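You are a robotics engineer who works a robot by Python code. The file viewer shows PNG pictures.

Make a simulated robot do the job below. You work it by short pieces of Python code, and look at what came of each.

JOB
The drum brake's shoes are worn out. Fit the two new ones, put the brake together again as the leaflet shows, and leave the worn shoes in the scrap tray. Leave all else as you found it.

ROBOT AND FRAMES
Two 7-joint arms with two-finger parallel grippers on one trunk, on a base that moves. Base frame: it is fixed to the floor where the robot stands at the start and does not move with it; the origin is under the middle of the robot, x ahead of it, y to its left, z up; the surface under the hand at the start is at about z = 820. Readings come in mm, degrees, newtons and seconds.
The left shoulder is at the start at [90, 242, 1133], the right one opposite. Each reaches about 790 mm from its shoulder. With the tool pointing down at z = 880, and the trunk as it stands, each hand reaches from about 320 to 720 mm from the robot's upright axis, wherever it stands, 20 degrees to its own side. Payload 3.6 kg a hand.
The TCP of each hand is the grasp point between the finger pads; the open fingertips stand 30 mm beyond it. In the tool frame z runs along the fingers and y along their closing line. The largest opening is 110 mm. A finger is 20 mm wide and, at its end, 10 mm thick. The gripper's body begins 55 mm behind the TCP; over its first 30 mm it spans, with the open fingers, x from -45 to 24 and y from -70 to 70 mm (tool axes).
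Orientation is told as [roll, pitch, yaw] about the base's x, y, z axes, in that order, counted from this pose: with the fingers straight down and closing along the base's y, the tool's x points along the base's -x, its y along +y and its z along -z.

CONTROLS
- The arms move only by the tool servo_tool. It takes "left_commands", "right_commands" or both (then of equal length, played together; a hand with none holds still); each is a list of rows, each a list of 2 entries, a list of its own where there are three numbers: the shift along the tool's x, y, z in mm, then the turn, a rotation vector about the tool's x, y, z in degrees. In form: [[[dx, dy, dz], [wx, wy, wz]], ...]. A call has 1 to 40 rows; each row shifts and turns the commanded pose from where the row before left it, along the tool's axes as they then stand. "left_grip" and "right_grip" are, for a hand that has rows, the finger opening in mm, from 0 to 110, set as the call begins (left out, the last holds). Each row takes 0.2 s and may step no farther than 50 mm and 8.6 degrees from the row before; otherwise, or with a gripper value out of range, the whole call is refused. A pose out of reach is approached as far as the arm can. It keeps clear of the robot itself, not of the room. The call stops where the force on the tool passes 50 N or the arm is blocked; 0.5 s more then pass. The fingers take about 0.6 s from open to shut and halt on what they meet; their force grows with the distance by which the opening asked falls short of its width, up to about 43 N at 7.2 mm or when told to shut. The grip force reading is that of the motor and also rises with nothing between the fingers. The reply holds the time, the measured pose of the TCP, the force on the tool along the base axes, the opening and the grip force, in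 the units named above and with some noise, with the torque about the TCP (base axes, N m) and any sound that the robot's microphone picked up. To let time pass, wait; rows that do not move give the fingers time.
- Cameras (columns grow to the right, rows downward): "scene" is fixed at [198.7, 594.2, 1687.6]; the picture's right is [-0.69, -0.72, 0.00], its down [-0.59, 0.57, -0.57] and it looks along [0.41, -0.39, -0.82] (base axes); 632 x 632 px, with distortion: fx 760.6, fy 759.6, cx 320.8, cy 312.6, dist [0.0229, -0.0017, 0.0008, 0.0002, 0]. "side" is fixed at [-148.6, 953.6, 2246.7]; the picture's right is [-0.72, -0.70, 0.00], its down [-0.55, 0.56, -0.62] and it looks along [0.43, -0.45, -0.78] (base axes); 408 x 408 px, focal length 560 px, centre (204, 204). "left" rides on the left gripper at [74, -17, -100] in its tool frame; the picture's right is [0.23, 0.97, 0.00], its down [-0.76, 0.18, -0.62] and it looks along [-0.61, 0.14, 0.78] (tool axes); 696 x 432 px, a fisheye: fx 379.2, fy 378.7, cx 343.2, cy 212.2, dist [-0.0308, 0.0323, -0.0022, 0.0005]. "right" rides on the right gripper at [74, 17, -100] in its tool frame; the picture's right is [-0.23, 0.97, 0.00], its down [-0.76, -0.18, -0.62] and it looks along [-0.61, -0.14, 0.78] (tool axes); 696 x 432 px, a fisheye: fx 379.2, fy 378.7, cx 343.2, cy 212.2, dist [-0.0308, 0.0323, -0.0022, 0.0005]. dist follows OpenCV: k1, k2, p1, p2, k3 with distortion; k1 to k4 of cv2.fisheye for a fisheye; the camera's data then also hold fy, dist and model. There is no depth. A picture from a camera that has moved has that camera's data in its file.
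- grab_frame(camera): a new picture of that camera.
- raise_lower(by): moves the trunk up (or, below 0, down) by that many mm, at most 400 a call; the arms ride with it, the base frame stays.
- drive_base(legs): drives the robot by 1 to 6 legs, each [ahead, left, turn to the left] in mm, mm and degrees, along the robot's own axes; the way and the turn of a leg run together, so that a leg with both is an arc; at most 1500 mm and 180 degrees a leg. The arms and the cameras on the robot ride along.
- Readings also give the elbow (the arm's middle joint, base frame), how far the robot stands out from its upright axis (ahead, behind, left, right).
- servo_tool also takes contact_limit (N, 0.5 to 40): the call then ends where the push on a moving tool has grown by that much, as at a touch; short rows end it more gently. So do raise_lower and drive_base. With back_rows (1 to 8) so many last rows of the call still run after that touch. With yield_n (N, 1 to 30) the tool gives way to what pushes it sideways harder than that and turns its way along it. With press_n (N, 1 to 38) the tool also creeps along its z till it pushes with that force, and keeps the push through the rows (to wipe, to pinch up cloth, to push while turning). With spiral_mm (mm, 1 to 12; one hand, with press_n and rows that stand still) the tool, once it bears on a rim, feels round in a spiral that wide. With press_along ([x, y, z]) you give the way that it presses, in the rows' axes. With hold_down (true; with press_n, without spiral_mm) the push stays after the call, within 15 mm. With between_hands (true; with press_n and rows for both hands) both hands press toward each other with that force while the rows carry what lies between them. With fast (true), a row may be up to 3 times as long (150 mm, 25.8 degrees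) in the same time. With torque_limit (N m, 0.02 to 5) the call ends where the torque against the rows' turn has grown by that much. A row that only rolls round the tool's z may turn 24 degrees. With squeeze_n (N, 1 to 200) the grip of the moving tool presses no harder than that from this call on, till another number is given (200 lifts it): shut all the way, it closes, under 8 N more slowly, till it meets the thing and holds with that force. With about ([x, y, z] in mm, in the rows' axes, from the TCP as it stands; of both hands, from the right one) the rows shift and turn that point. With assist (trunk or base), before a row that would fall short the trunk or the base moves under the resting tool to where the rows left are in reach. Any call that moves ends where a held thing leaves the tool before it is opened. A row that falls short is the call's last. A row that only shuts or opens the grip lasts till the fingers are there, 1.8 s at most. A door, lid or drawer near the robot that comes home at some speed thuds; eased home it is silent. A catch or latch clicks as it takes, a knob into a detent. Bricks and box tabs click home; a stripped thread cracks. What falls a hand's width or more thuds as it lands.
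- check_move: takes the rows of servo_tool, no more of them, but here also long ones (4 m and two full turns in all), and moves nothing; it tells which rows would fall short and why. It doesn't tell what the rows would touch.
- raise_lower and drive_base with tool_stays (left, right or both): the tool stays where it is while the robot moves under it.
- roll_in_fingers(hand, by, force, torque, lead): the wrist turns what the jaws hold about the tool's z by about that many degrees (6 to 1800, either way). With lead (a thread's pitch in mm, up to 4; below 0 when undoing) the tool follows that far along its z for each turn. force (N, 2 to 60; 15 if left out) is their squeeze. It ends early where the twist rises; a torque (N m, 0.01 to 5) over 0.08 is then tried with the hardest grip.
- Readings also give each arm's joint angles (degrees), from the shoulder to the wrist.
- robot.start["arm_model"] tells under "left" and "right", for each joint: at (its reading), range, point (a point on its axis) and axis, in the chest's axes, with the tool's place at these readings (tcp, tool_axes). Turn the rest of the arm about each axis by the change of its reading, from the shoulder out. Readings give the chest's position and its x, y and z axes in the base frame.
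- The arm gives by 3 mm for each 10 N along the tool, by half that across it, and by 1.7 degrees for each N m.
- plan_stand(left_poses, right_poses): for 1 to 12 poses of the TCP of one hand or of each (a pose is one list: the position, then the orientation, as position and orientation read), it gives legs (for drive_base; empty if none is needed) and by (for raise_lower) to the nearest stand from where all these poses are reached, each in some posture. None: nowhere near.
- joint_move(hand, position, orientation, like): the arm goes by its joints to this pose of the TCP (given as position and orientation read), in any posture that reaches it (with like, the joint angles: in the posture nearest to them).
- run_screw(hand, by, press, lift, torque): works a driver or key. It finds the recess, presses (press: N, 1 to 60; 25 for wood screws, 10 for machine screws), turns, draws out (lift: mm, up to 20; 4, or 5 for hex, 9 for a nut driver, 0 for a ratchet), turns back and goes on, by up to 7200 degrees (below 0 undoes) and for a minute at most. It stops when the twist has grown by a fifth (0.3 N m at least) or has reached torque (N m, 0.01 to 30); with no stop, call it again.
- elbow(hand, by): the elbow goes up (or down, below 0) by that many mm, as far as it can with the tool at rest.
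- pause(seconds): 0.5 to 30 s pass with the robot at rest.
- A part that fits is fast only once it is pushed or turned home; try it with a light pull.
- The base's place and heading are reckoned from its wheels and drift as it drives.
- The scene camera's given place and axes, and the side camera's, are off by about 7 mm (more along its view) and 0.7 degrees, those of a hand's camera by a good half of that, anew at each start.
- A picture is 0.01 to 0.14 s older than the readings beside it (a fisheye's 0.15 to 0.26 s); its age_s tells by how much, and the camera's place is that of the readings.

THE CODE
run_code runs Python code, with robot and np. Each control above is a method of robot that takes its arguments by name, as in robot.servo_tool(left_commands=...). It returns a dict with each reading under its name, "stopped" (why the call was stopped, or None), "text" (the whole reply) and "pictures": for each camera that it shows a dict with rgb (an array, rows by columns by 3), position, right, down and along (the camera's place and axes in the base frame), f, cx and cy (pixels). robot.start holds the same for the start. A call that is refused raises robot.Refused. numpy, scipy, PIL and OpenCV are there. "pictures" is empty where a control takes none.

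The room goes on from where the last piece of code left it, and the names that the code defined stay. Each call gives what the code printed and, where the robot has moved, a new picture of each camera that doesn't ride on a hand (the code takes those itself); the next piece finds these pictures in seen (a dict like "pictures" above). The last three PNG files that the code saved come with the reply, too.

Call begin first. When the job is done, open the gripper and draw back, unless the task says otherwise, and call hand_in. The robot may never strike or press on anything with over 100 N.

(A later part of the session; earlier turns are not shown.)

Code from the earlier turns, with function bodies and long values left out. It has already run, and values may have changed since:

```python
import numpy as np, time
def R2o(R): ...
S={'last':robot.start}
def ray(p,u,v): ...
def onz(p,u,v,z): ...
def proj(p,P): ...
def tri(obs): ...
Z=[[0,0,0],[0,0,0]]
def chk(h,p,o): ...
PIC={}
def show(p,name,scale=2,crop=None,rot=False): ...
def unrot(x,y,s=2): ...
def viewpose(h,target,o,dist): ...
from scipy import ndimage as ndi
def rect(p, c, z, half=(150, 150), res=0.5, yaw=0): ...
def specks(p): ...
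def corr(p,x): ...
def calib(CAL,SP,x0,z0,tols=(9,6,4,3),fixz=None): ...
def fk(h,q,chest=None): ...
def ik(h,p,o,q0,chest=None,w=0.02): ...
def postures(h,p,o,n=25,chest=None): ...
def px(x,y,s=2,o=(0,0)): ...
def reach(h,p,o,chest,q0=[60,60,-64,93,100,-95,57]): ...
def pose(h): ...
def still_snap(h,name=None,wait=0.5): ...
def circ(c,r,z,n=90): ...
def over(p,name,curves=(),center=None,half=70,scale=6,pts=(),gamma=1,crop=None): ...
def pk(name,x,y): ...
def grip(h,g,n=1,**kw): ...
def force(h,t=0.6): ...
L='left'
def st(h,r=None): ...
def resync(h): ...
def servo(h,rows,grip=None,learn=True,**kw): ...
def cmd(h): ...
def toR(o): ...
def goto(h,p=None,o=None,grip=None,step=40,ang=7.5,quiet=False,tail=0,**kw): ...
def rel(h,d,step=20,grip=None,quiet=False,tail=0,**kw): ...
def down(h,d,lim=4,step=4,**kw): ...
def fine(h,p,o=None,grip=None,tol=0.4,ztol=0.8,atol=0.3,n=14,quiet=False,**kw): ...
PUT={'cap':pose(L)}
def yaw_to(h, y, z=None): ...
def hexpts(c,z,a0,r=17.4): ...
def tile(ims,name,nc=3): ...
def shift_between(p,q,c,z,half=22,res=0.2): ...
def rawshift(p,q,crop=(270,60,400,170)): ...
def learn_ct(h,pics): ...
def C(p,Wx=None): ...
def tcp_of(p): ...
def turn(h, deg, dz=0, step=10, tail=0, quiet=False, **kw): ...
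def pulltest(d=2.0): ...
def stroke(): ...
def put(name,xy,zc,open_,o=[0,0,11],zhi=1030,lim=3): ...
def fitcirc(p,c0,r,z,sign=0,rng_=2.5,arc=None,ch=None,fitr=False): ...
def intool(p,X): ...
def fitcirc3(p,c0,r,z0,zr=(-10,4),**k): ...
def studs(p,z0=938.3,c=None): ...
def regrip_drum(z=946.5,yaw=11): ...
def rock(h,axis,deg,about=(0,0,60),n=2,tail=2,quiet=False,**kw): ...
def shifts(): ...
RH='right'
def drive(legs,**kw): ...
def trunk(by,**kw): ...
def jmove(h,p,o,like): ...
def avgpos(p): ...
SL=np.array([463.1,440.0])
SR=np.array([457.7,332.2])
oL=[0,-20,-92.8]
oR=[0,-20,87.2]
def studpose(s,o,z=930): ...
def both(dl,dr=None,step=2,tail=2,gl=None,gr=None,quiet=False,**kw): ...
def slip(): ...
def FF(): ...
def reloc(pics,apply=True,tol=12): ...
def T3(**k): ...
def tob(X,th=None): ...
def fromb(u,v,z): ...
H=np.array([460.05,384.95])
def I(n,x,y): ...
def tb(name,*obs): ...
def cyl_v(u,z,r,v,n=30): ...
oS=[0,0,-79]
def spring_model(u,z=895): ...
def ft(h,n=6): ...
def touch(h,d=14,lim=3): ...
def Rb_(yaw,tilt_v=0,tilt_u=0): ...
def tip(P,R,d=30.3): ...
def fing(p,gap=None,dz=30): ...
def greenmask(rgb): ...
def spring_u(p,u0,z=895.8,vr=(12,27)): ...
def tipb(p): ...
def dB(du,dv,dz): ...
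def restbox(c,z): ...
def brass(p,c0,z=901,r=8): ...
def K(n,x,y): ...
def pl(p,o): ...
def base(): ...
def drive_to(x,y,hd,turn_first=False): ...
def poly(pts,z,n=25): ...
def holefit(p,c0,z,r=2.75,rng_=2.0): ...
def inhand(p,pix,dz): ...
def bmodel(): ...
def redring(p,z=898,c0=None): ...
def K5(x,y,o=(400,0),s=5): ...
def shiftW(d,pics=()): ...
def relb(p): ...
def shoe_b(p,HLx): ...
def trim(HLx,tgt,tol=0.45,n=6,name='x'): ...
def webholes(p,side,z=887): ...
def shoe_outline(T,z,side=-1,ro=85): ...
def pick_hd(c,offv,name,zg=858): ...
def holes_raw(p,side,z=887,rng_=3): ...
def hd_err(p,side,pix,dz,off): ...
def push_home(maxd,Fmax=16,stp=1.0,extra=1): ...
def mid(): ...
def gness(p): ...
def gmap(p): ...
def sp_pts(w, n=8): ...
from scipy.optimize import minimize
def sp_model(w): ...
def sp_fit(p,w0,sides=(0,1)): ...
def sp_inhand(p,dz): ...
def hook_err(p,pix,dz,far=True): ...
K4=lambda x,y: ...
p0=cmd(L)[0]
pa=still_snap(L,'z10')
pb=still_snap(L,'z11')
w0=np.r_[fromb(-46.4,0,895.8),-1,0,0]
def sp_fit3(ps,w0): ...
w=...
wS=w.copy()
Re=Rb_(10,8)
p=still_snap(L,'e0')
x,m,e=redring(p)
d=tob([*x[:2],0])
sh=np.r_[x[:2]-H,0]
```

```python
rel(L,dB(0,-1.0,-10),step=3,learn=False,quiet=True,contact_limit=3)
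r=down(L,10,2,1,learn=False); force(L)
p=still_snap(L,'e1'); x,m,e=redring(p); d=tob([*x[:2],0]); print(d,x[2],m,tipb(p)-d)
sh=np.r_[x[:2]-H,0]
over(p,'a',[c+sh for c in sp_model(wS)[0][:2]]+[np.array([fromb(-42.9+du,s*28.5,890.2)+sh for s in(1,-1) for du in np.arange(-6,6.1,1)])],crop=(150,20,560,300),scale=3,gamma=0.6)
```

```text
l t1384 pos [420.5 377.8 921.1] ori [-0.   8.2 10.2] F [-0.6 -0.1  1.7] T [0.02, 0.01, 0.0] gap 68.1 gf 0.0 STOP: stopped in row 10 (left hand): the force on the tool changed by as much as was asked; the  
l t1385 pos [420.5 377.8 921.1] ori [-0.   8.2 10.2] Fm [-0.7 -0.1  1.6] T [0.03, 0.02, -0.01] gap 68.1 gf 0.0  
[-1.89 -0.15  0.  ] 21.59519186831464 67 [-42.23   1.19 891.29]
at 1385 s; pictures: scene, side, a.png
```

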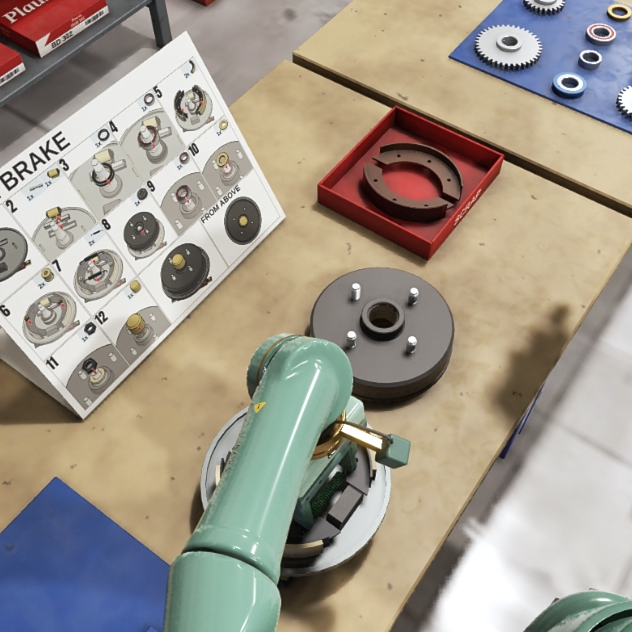

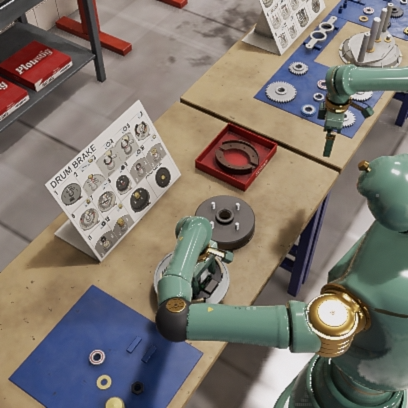

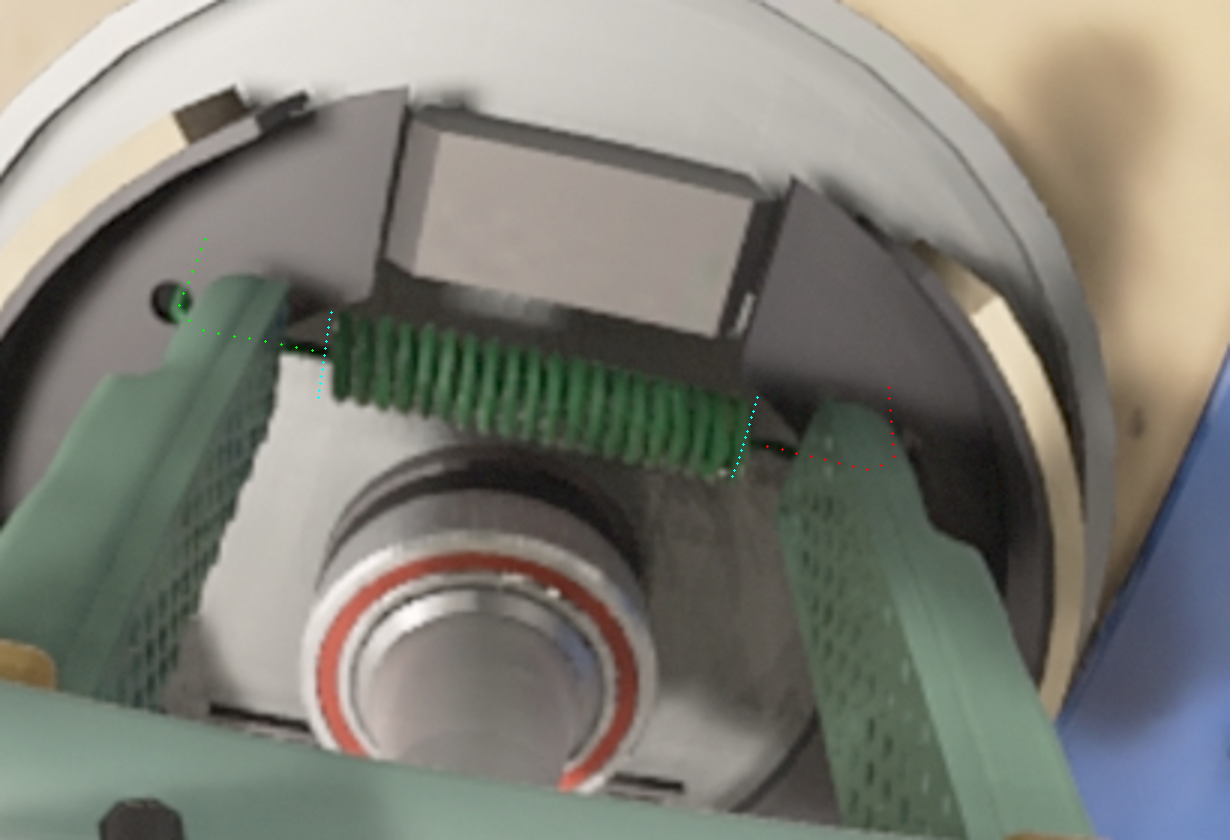

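```python
rel(L,[0,0,0.9],step=1,learn=False,tail=2)
grip(L,60,n=2); grip(L,0,n=8,squeeze_n=20)
p=still_snap(L,'e2'); print(tipb(p))
r=rel(L,dB(0.6,0,3),step=1,learn=False,contact_limit=4,tail=2)
p=still_snap(L,'e3'); x,m,e=redring(p); d=tob([*x[:2],0]); print(d,x[2],m,tipb(p)-d)
tile([over(PIC[n],None,crop=(170,60,500,220),scale=4,gamma=0.6) for n in ('e2','e3')],'a',1)
```

```text
l t1386 pos [420.4 377.7 921.8] ori [-0.1  8.2 10.2] Fm [-0.1 -0.1  0.1] T [0.02, -0.03, -0.05] gap 68.1 gf 0.0  
l t1387 pos [421.4 377.1 920.5] ori [-0.1  8.2 10.1] Fm [ 0.3  0.2 -0. ] T [-0.01, 0.0, 0.01] gap 60.4 gf 0.0  
l t1389 pos [421.  377.4 920.8] ori [-0.2  8.2 10.1] Fm [ 0.1 -0.6  0. ] T [-0.06, 0.0, 0.0] gap 57.0 gf 20.9  
[-44.15   0.57 891.61]
l t1391 pos [419.9 377.3 923.6] ori [-0.2  8.2 10.2] Fm [ 0.5  0.1 -0.7] T [0.01, -0.01, 0.06] gap 57.0 gf 21.0  
[-2.92 -1.3   0.  ] 21.455107404668382 71 [-41.57   1.2  894.13]
at 1391 s; pictures: scene, side, a.png
```

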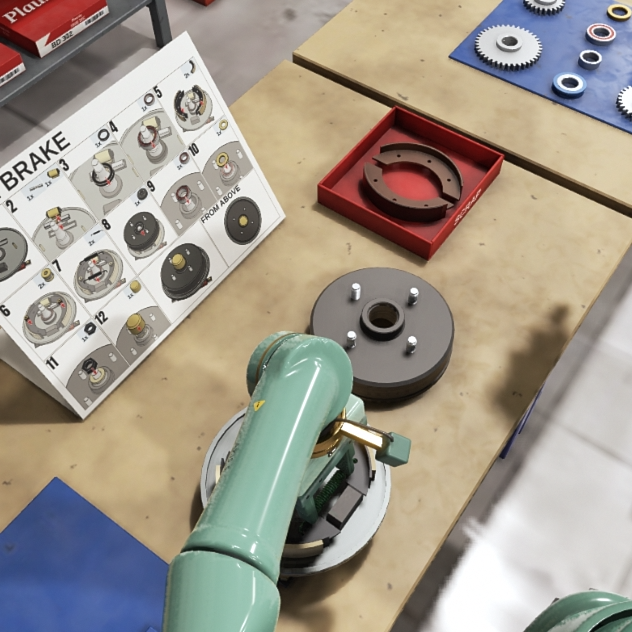

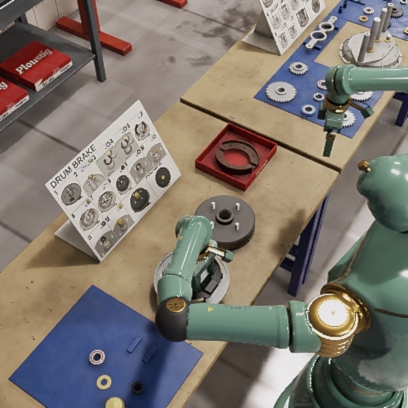

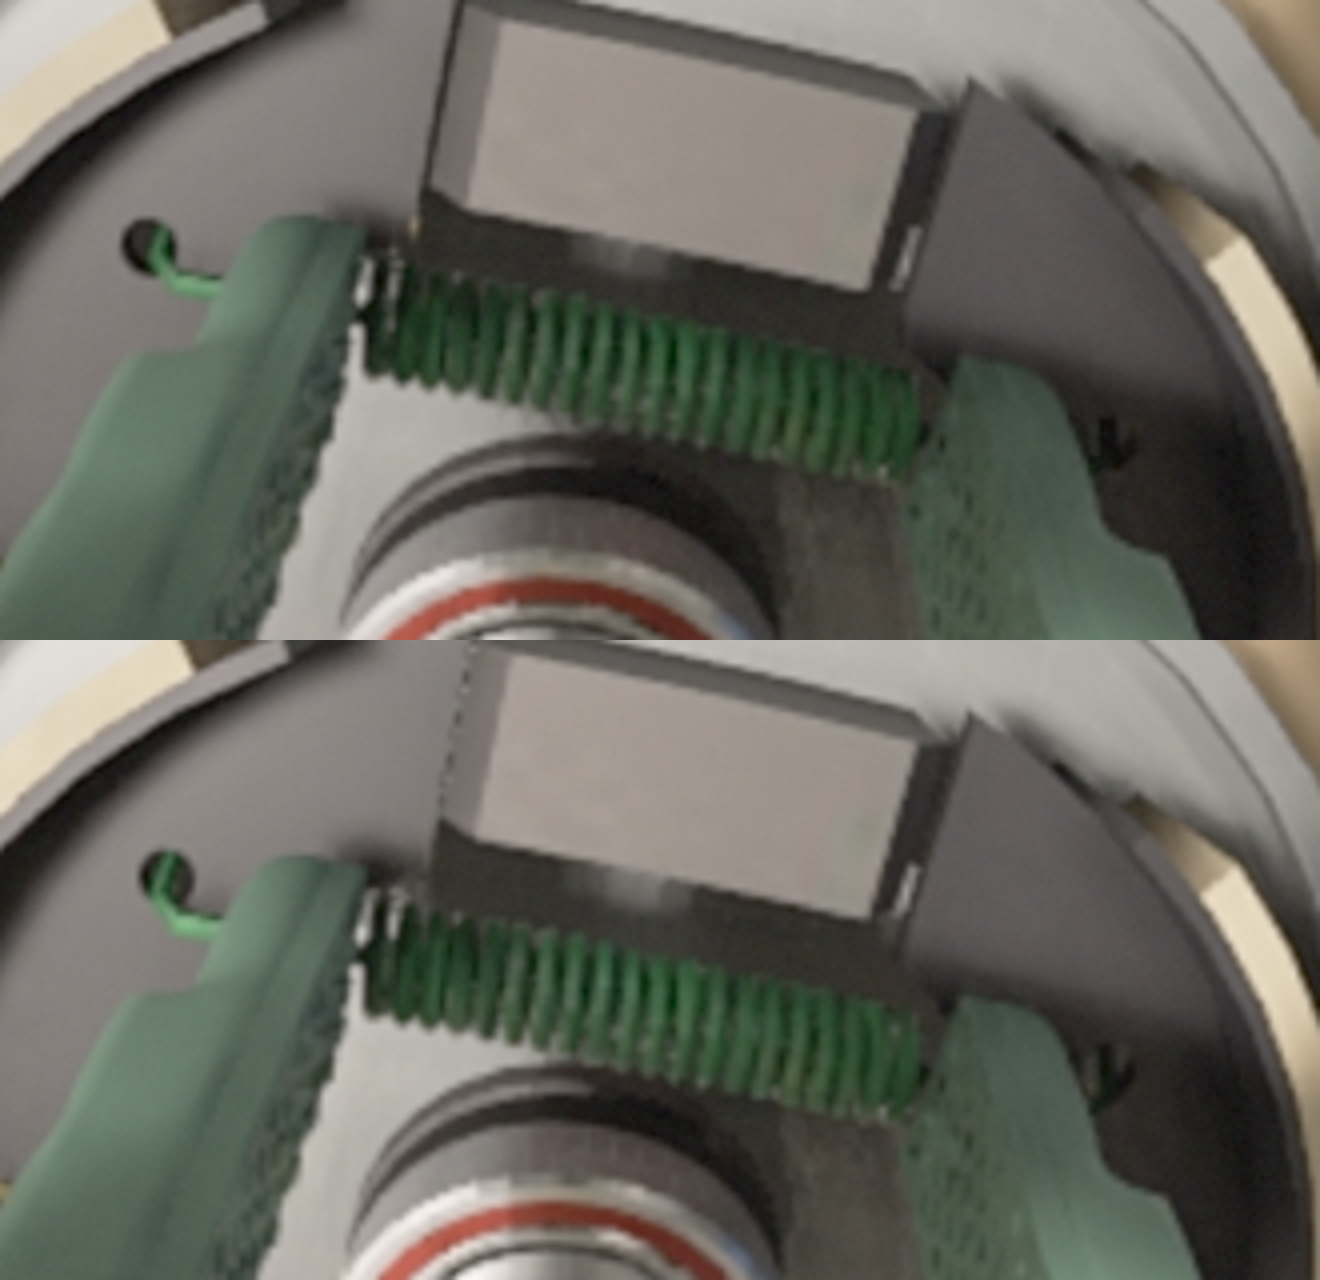

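```python
Rt=cmd(L)[1]; piv=30.3*Rt[:,2]+dB(-4.1,0,-8.6); ab=Rt.T@piv; ax=Rt.T@dB(0,1,0); ax=np.array([0,1.,0])*np.sign(ax[1]); print(ab,ax)
for i in range(4):
    r=servo(L,[[[0,0,0],(ax*-2.4).tolist()]]*3+[Z,Z],about=ab.tolist(),learn=False); st(L)
    if r.get('heard') or np.linalg.norm(r['left_mean force'])>5: break
p=still_snap(L,'e4'); x,m,e=redring(p); d=tob([*x[:2],0]); print(d,x[2],m,tipb(p)-d)
over(p,'a',crop=(170,40,500,240),scale=4,gamma=0.6)
```

```text
[ 2.85 -0.05 39.39] [0. 1. 0.]
l t1392 pos [416.  375.7 924.7] ori [-0.2  0.7  9.9] Fm [0.  0.7 0. ] T [0.0, 0.03, 0.0] gap 57.0 gf 21.2  
l t1394 pos [411.3 374.1 925.7] ori [-0.1 -6.5 10.1] Fm [ 0.6  0.8 -0.1] T [-0.01, -0.03, -0.01] gap 57.0 gf 21.4  
l t1395 pos [406.8 375.  924.7] ori [ -0.1 -13.4  10. ] Fm [-0.2 -0.3 -0.1] T [-0.03, 0.0, -0.01] gap 57.0 gf 20.7  
l t1396 pos [402.8 373.1 925.2] ori [ -0.2 -21.   10. ] Fm [0.6 0.1 2.4] T [0.01, -0.13, -0.05] gap 57.0 gf 20.6  {'heard': 'snap'}
[-2.18 -1.33  0.  ] 21.56221221258599 68 [-45.92   0.65 897.22]
at 1396 s; pictures: scene, side, a.png
```

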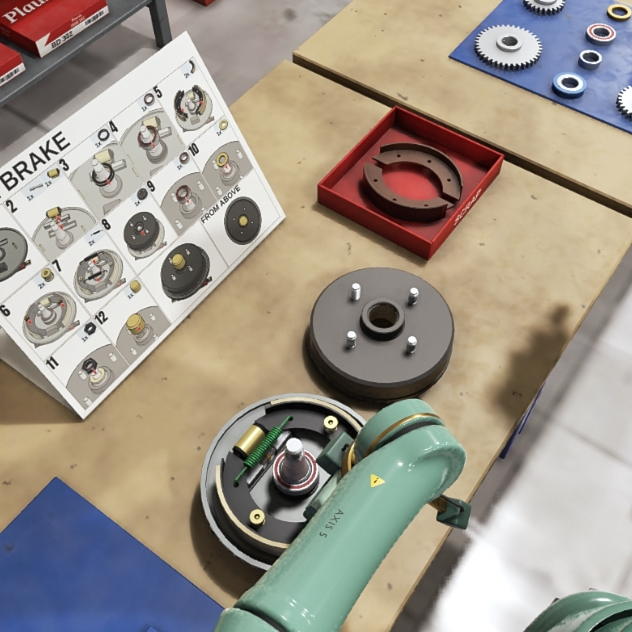

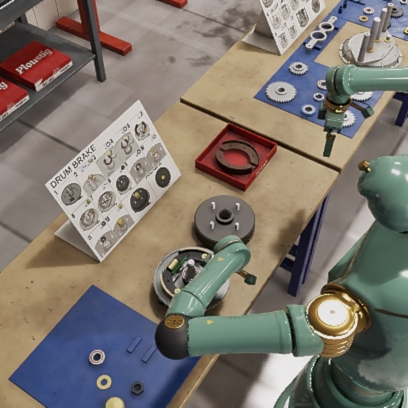

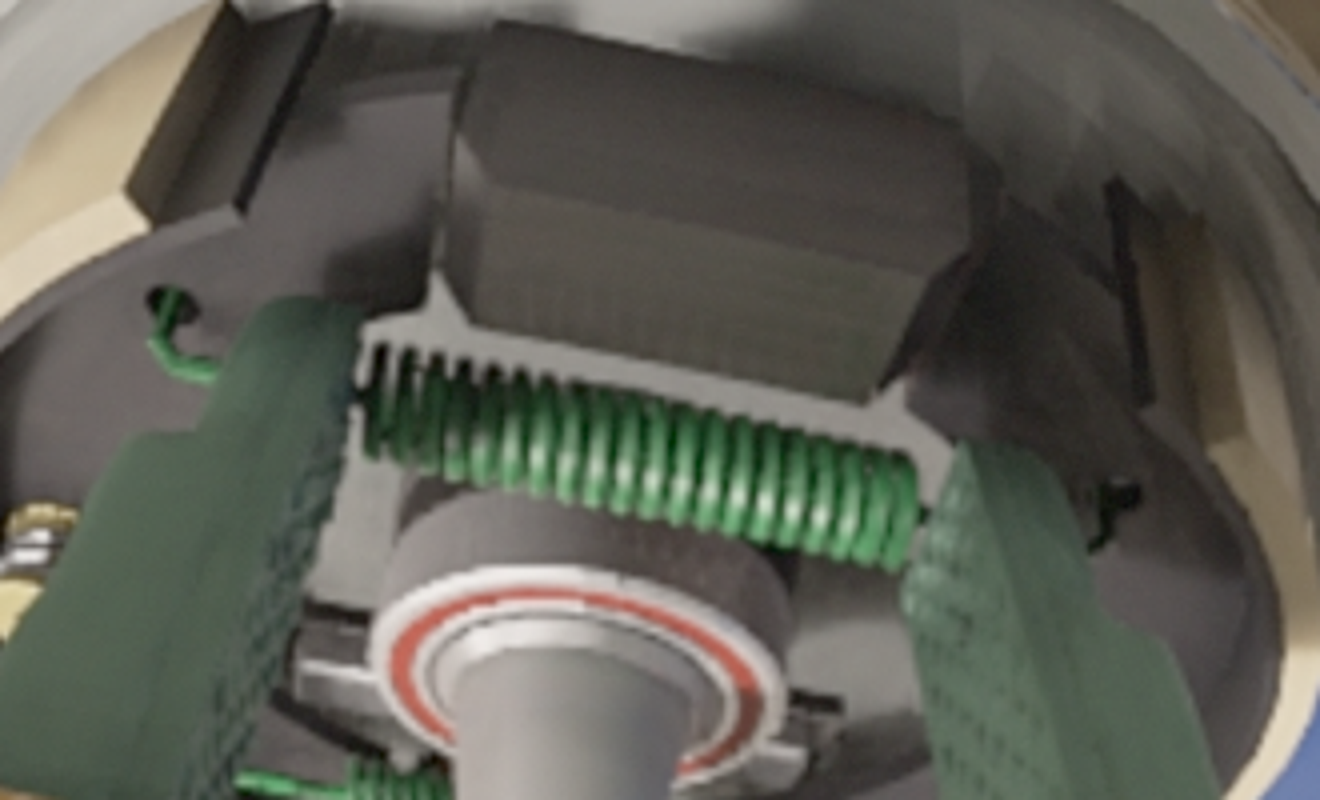

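```python
grip(L,67,n=3,squeeze_n=200); resync(L)
r=rel(L,dB(-5,0,20),step=3,contact_limit=4)
goto(L,fromb(-85,0,975),[0,0,11],grip=100,step=12,ang=5,quiet=True,tail=1); pb=still_snap(L,'e5')
goto(L,fromb(-70,0,1005),quiet=True); goto(L,fromb(-17,35,1005),oS,quiet=True,tail=1); pa=still_snap(L,'e6')
for u0 in (-45.7,45):
    w,s,qs=sp_fit3([pa,pb],np.r_[fromb(u0,0,895),-1,0,0]); print(tob(w[:3]),w[3:],s)
over(pa,'a',center=fromb(0,0,890),half=130,scale=4,gamma=0.6)
over(pb,'b',center=fromb(-20,0,890),half=110,scale=5,gamma=0.6)
```

```text
l t1397 pos [402.2 372.6 923.8] ori [  0.  -20.9  10. ] Fm [-0.5 -0.3  1.9] T [0.0, 0.04, -0.01] gap 67.1 gf 0.0  
l t1399 pos [396.7 375.1 944.5] ori [ -0.1 -20.9  10. ] F [ 0.5 -0.2  0.6] T [0.0, 0.03, 0.03] gap 67.1 gf 0.1  
[-44.56  -0.17 894.86] [-0.77  0.39  5.41] 0.641953347073853
[ 45.19  -0.03 895.19] [-0.8  -0.01 -5.82] 0.7955075090274375
at 1406 s; pictures: scene, side, a.png, b.png
```

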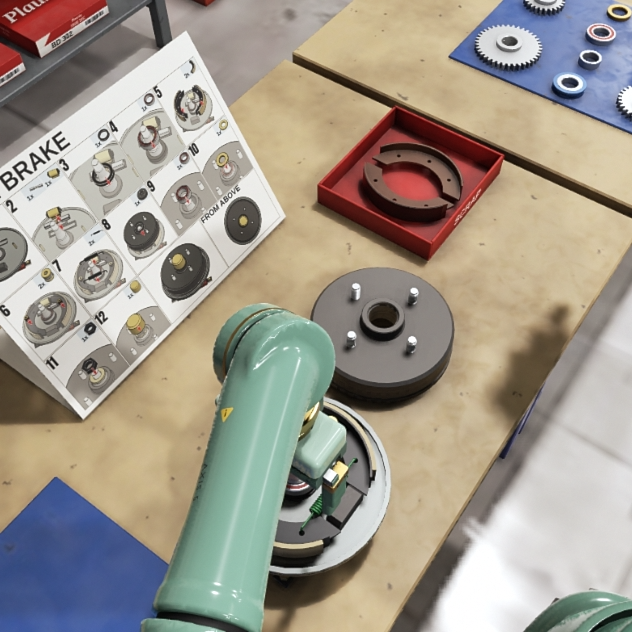

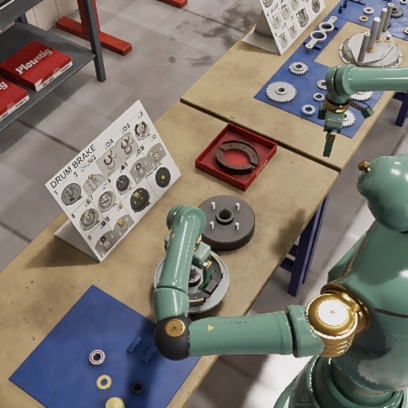

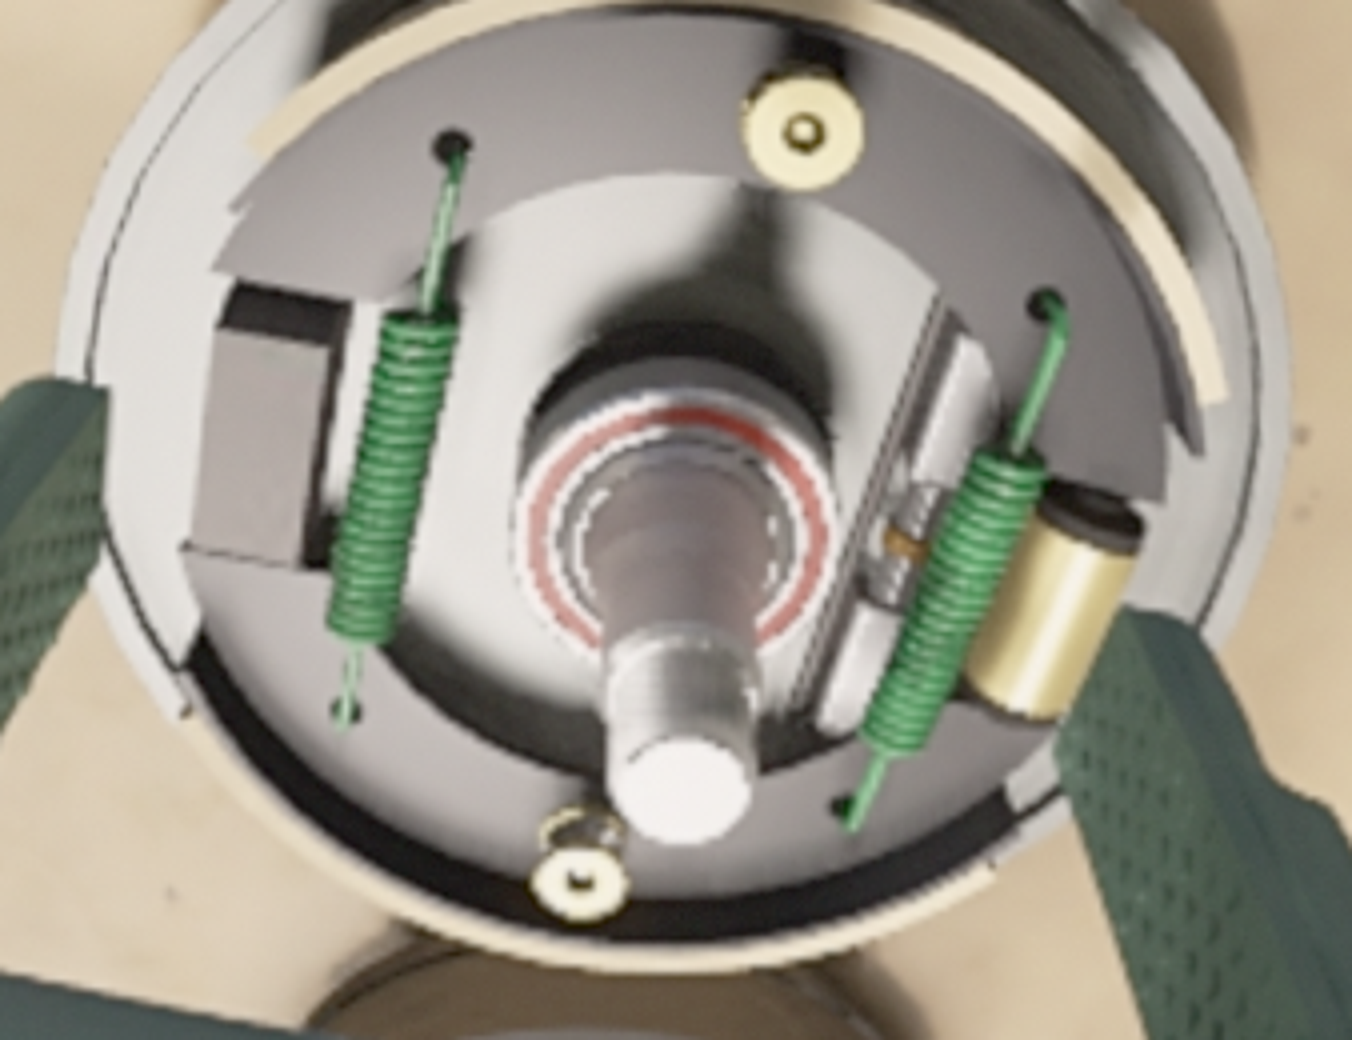

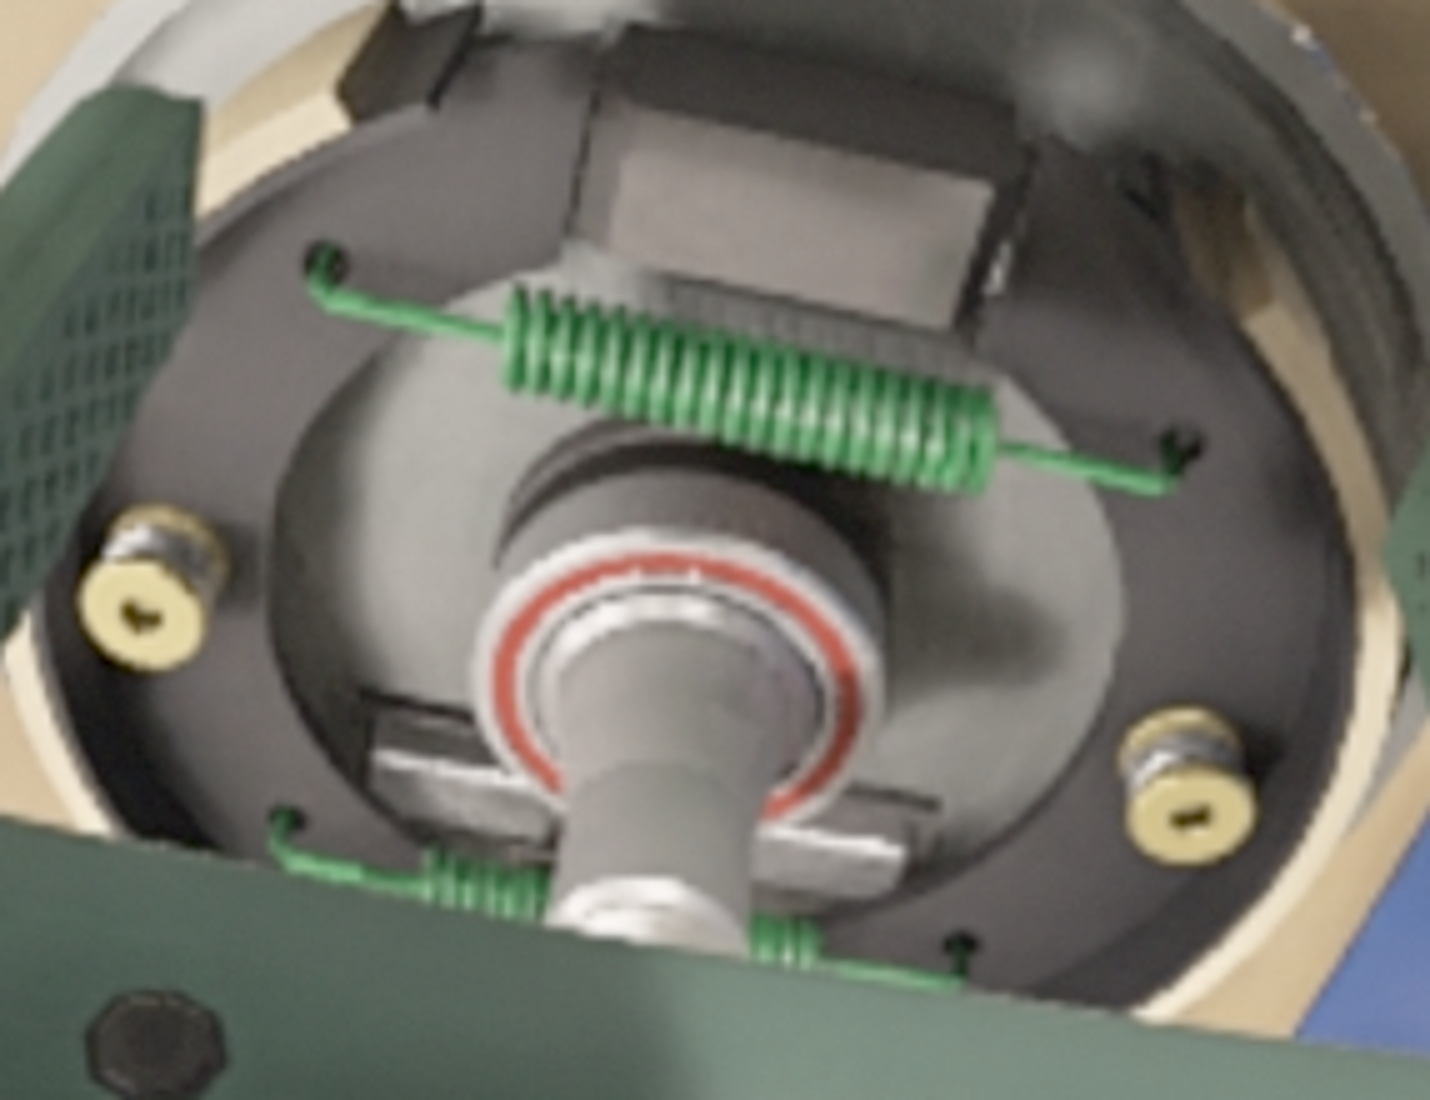

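```python
print(oL,oR,SL,SR,PUT['drum'],base())
for n in ['sl','sr','sl1','sr1','sl2','sr2','dl_up','dr_up']:
    p=PIC[n]; print(n,p['hand'],tcp_of(p),R2o(p['R']),p['gap'])
print(S['last']['left_joint angles'],S['last']['right_joint angles'],S['last']['chest position']); st(RH)
goto(L,[520,235,1010],oS,quiet=True,tail=1); pa=still_snap(L,'dr0')
show(pa,'a'); tile([over(PIC[n],None,crop=(130,0,560,300),scale=2) for n in ('sl1','sr1','dl_up','dr_up')],'b',2)
```

```text
[0, -20, -92.8] [0, -20, 87.2] [463.1 440. ] [457.7 332.2] [(array([548.45, 213.9 , 898.3 ]), array([[ 0.05,  1.  , -0.02],
       [ 0.94, -0.05, -0.35],
       [-0.35,  0.  , -0.94]])), (array([539.04,  93.04, 898.2 ]), array([[-0.04, -1.  ,  0.02],
       [-0.94,  0.04,  0.35],
       [-0.35,  0.  , -0.94]]))] [-31.99 159.47   0.21]
sl left [464.41 446.5  988.  ] [  0.   -20.2  -92.74] 33.9
sr right [455.27 326.55 990.72] [ -0.4  -20.1   87.16] 34.2
sl1 left [463.22 446.84 952.24] [  0.   -20.3  -92.84] 11.0
sr1 right [456.56 325.36 949.99] [ -0.2  -20.1   87.36] 11.0
sl2 left [464.26 447.14 956.19] [ -0.4  -20.3  -92.74] 11.0
sr2 right [457.78 325.68 954.11] [  0.1  -20.    87.16] 11.0
dl_up left [546.12 216.36 937.98] [ -0.1  -20.3  -93.04] 34.1
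dr_up right [539.59  94.71 937.72] [  0.2  -19.7   87.46] 33.9
[94.8, 52.9, -86.2, 107.9, 125.5, -112.2, 12.2] [126.4, 58.7, -101.7, 112.3, 148.5, -118.9, 63.1] [21.0, 161.0, 1198.4]
r t1406 pos [ 398.6 -119.7 1129.8] ori [-0.1  0.1 30.6] Fm [ 0.  -0.  -0.3] T [0.01, 0.01, 0.01] gap 109.9 gf 0.0
at 1408 s; pictures: scene, side, a.png, b.png
```

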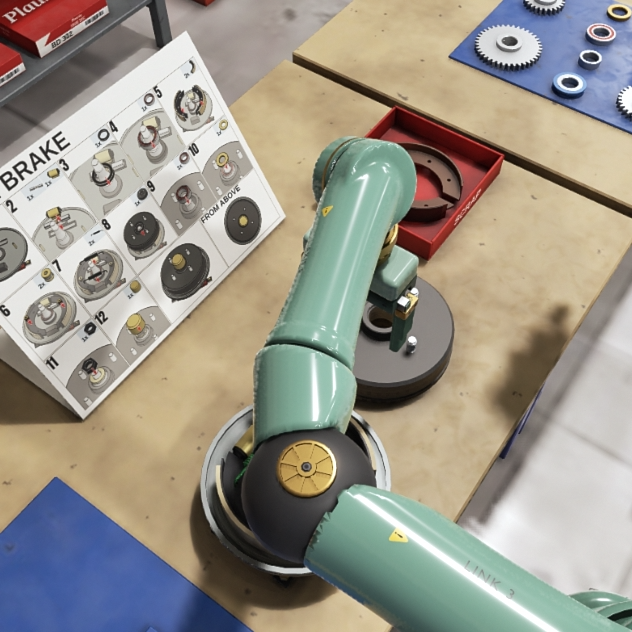

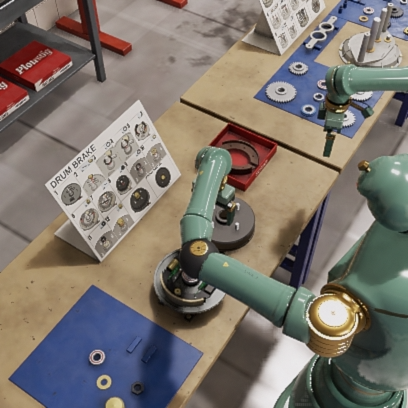

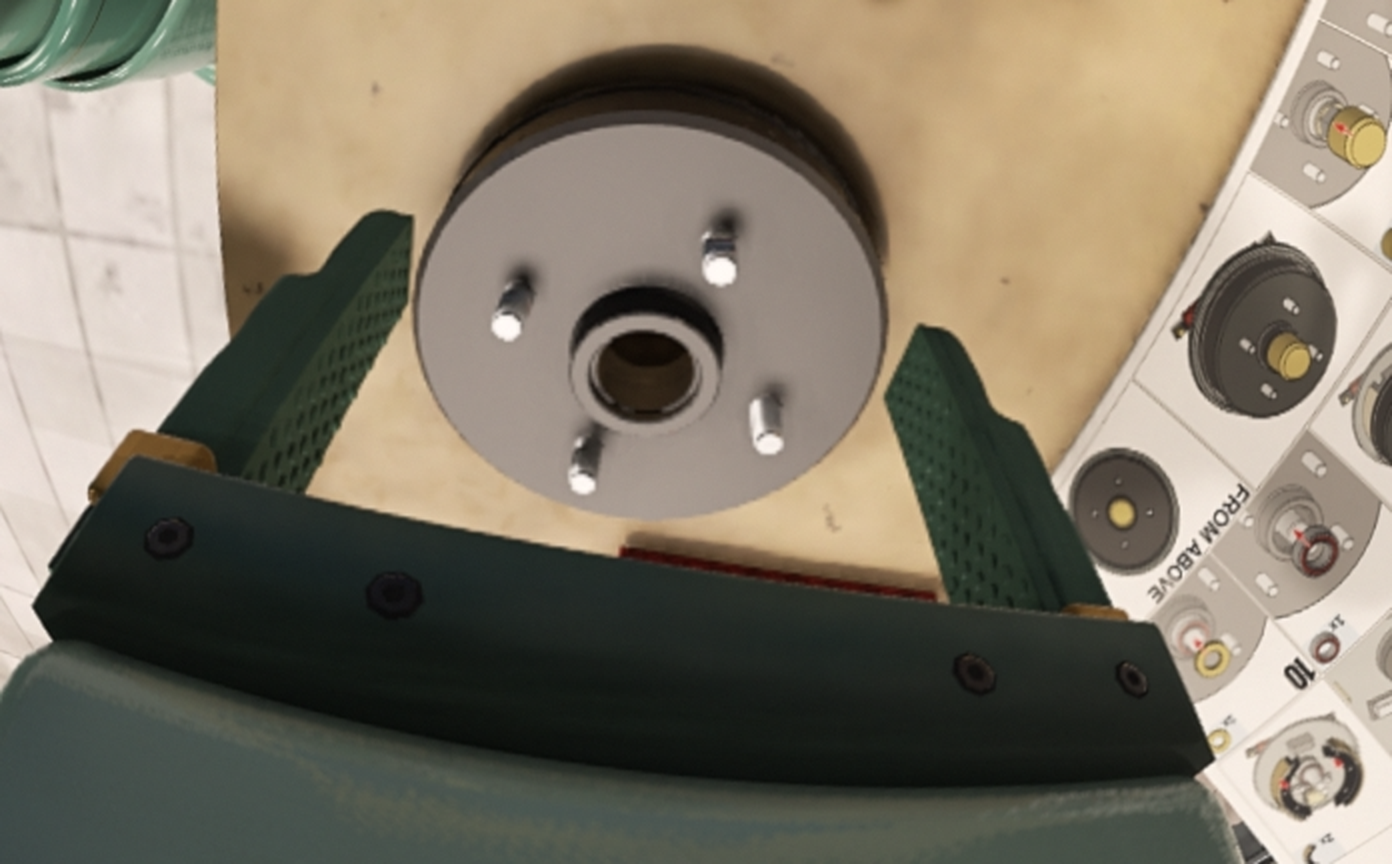

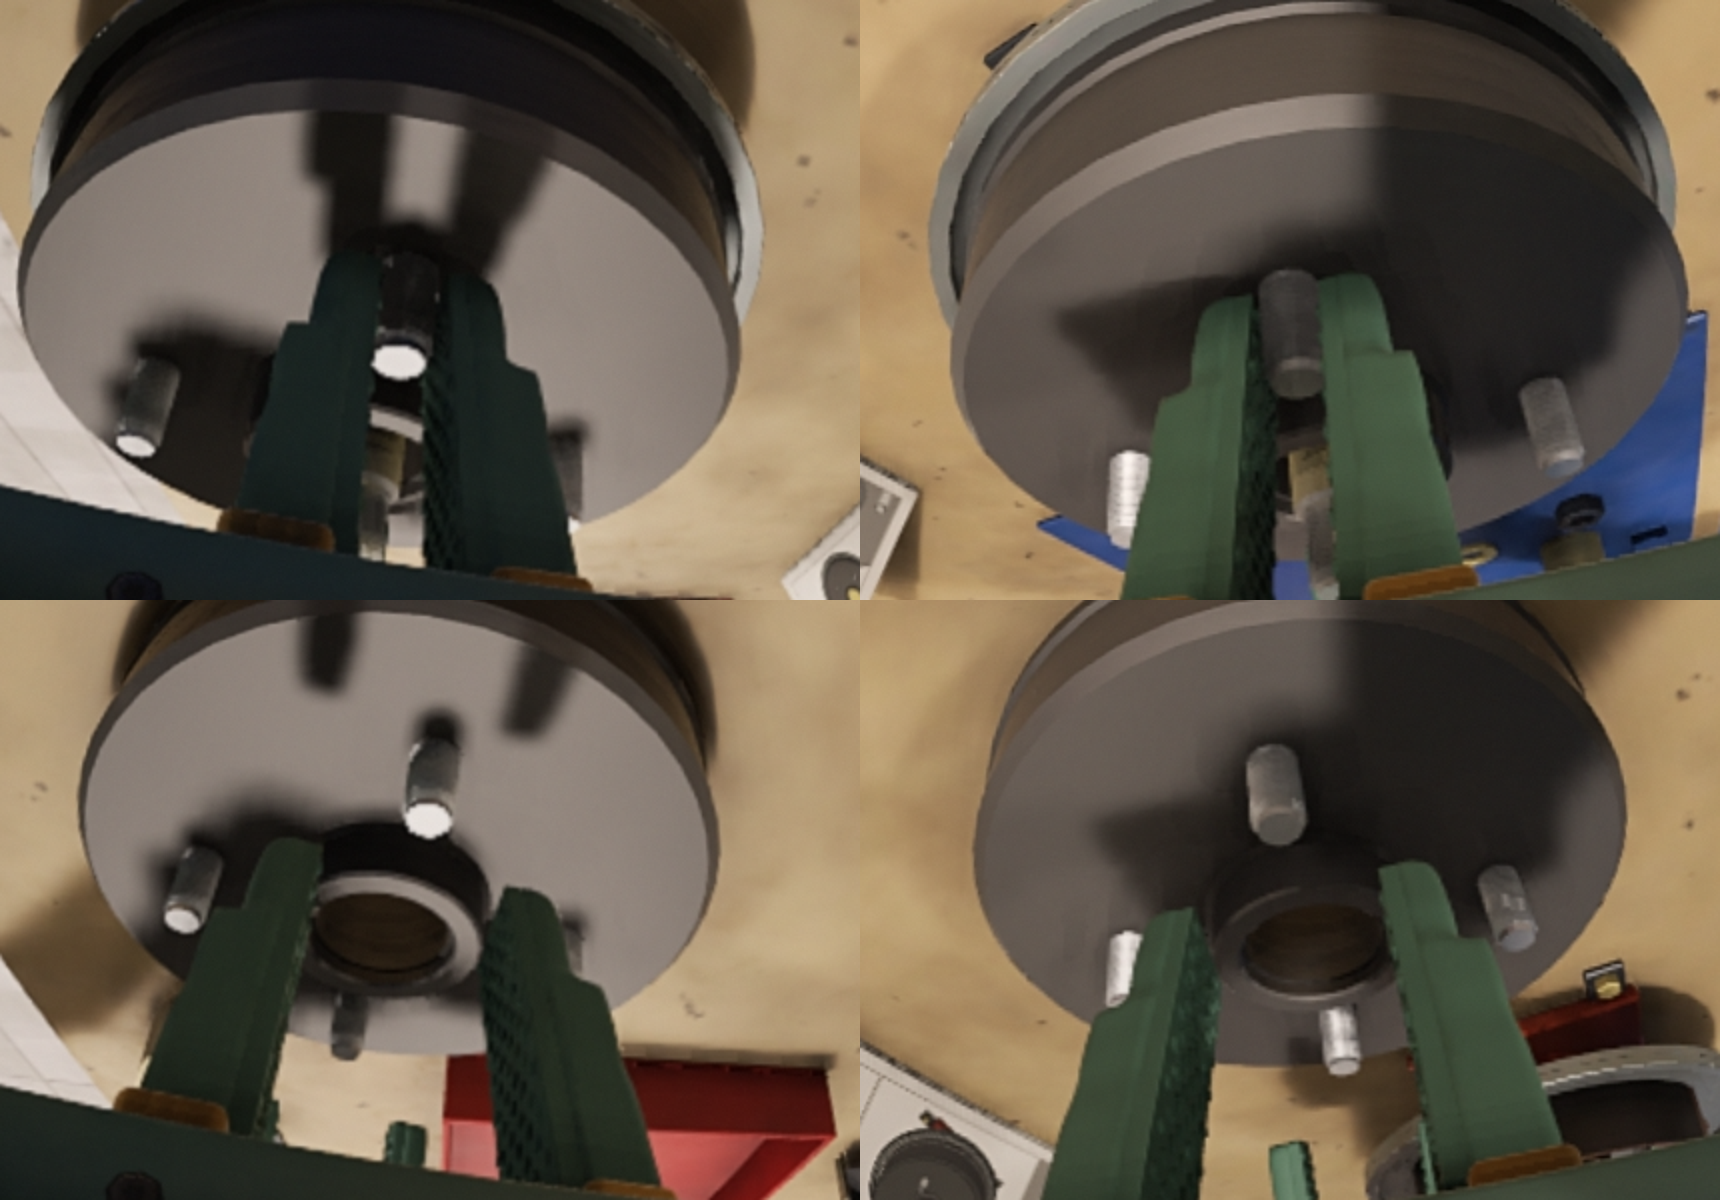

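```python
q=C(pa); ST=np.array([onz(q,x/2-.25,y/2-.25,886) for x,y in [(720,270),(507,326),(582,481),(768,441)]]); print(ST,ST.mean(0),np.linalg.norm(ST[0]-ST[2]),np.linalg.norm(ST[1]-ST[3]))
ang=np.degrees(np.arctan2(*(ST[0]-ST[2])[[1,0]])); print(ang)
sL,sR=ST[0,:2],ST[2,:2]
oL2=[0,-20,ang-180]; oR2=[0,-20,ang]
PL=studpose(sL,oL2,878.5); PR=studpose(sR,oR2,878.5); print(PL,PR)
goto(L,PL+[0,25,110],oL2,grip=34,step=25,quiet=True,tail=1)
chk(RH,PR+[0,-25,110],oR2)
```

```text
[[546.14 209.14 886.  ]
 [488.7  159.64 886.  ]
 [537.7  102.89 886.  ]
 [594.84 152.39 886.  ]] [541.85 156.01 886.  ] 106.58464671788262 106.39292199001201
85.45639001425069
[546.68 215.96 897.29] [537.16  96.07 897.29]
every row is in reach
at 1409 s; pictures: scene, side
```

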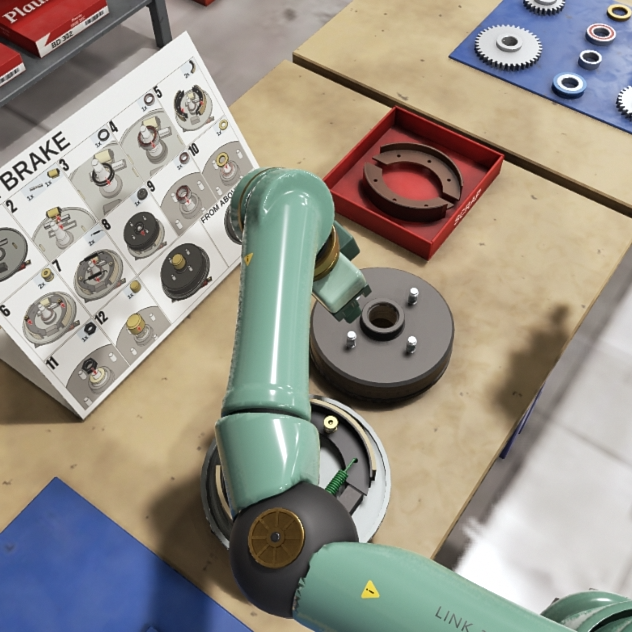

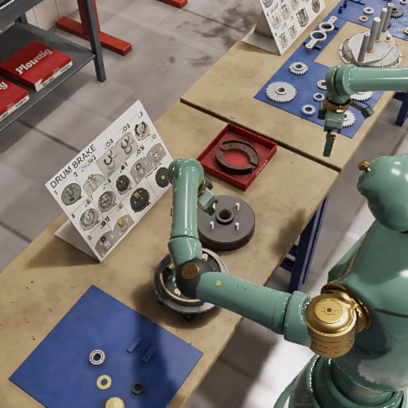

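```python
resync(RH)
goto(RH,PR+[0,-45,150],oR2,grip=34,step=25,ang=6,quiet=True,tail=1)
goto(RH,PR+[0,0,40],step=15,tail=1); goto(L,PL+[0,0,40],step=15,tail=1)
a=still_snap(L,'dl0'); b=still_snap(RH,'dr1')
print(S['last']['left_joint angles'],S['last']['right_joint angles'])
def studfit(p,c0,z=886):
    c,s=fitcirc(p,c0,5.2,z,sign=0,rng_=3); return c,s
ca,s1=studfit(a,sL); cb,s2=studfit(b,sR); print(ca,s1,cb,s2)
tile([over(a,None,[circ(ca,5.2,886,30)],center=[*sL,886],half=60,scale=5),over(b,None,[circ(cb,5.2,886,30)],center=[*sR,886],half=60,scale=5)],'a',2)
```

```text
r t1414 pos [535.2  98.  936.3] ori [  0.1 -20.   85.1] F [ 0.1  0.7 -0.1] T [0.04, 0.01, 0.01] gap 34.2 gf 0.0  
l t1415 pos [547.2 216.5 937.5] ori [  0.  -20.  -94.5] F [0.2 0.4 0. ] T [-0.01, 0.03, 0.0] gap 34.3 gf 0.0  
[80.3, 17.2, -73.5, 66.3, 114.0, -95.6, -20.7] [83.2, 22.6, -80.6, 74.9, 113.1, -87.5, -9.9]
[547.72 208.5 ] 8.796875225112752 [537.24  98.6 ] 4.7223098425076
at 1416 s; pictures: scene, side, a.png
```

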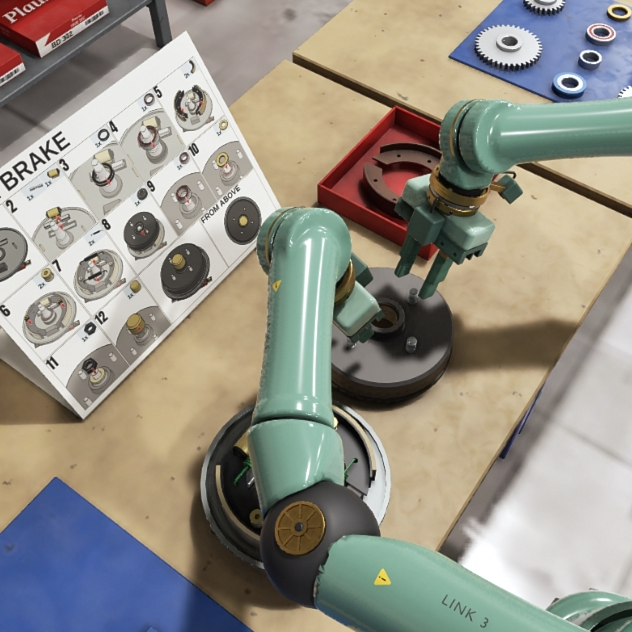

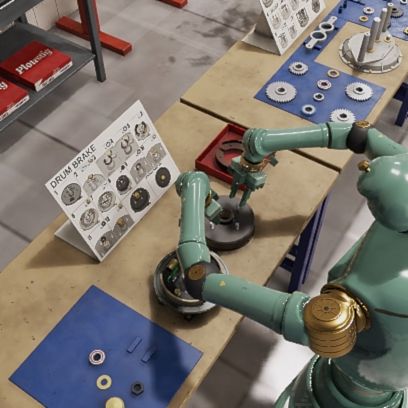

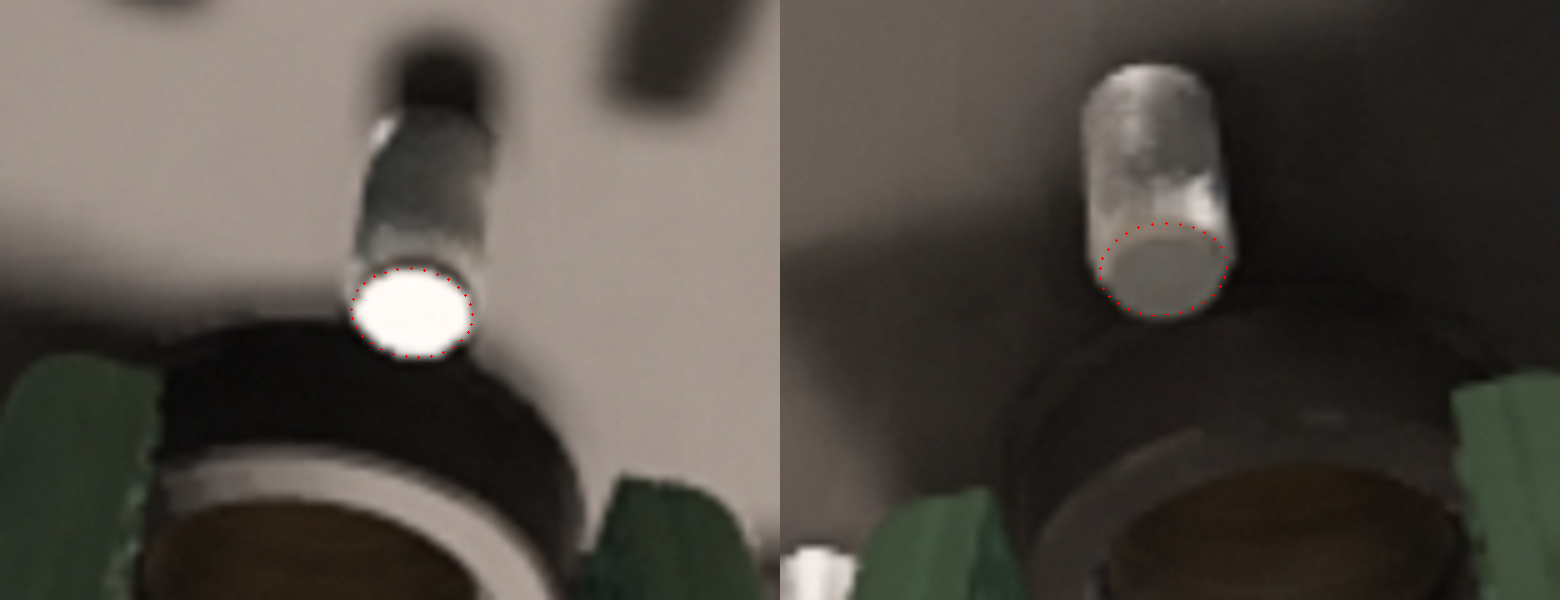

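```python
cb=cb+[0,0.7]
for h,p,c,o in ((L,a,ca,oL2),(RH,b,cb,oR2)):
    d=studpose(c,o,878.5)-tcp_of(p); print(h,d)
    rel(h,[d[0],d[1],-10],step=5,learn=False,quiet=True)
    r=down(h,-d[2]-10,4,4,learn=False)
a=still_snap(L,'dl1'); b=still_snap(RH,'dr2')
for h,p,c in ((L,a,ca),(RH,b,cb)):
    c2,s=studfit(p,c); print(h,c2,s,p['R'].T@(np.r_[c2,886]-tcp_of(p)))
for n,c in (('sl1',SL),('sr1',SR)):
    p=PIC[n]; c2,s=studfit(p,c,938.3); print(n,c2,s,p['R'].T@(np.r_[c2,938.3]-tcp_of(p)))
tile([over(p,None,crop=(270,100,420,240),scale=4,gamma=0.8) for p in (a,b,PIC['sl1'],PIC['sr1'])],'a',2)
```

```text
left [  1.72  -1.23 -40.93]
l t1419 pos [547.9 213.  895.7] ori [  0.  -20.  -94.5] F [ 0.   1.1 -0.6] T [-0.02, 0.02, 0.0] gap 34.3 gf 0.1  
right [  1.59  -5.54 -40.  ]
r t1422 pos [537.3  92.3 898.6] ori [  0.2 -20.   85.1] F [-0.1  0.2 -0.5] T [-0.02, -0.04, 0.02] gap 34.2 gf 0.0  
left [547.35 208.12] 8.923114113696743 [-1.61  0.08 11.73]
right [538.08  99.99] 4.169005690127381 [-3.08  0.42 13.35]
sl1 [462.75 438.63] 8.982495725575058 [-2.87 -0.06 15.93]
sr1 [456.32 330.18] 3.311213314145014 [-0.5   0.51 12.63]
at 1423 s; pictures: scene, side, a.png
```

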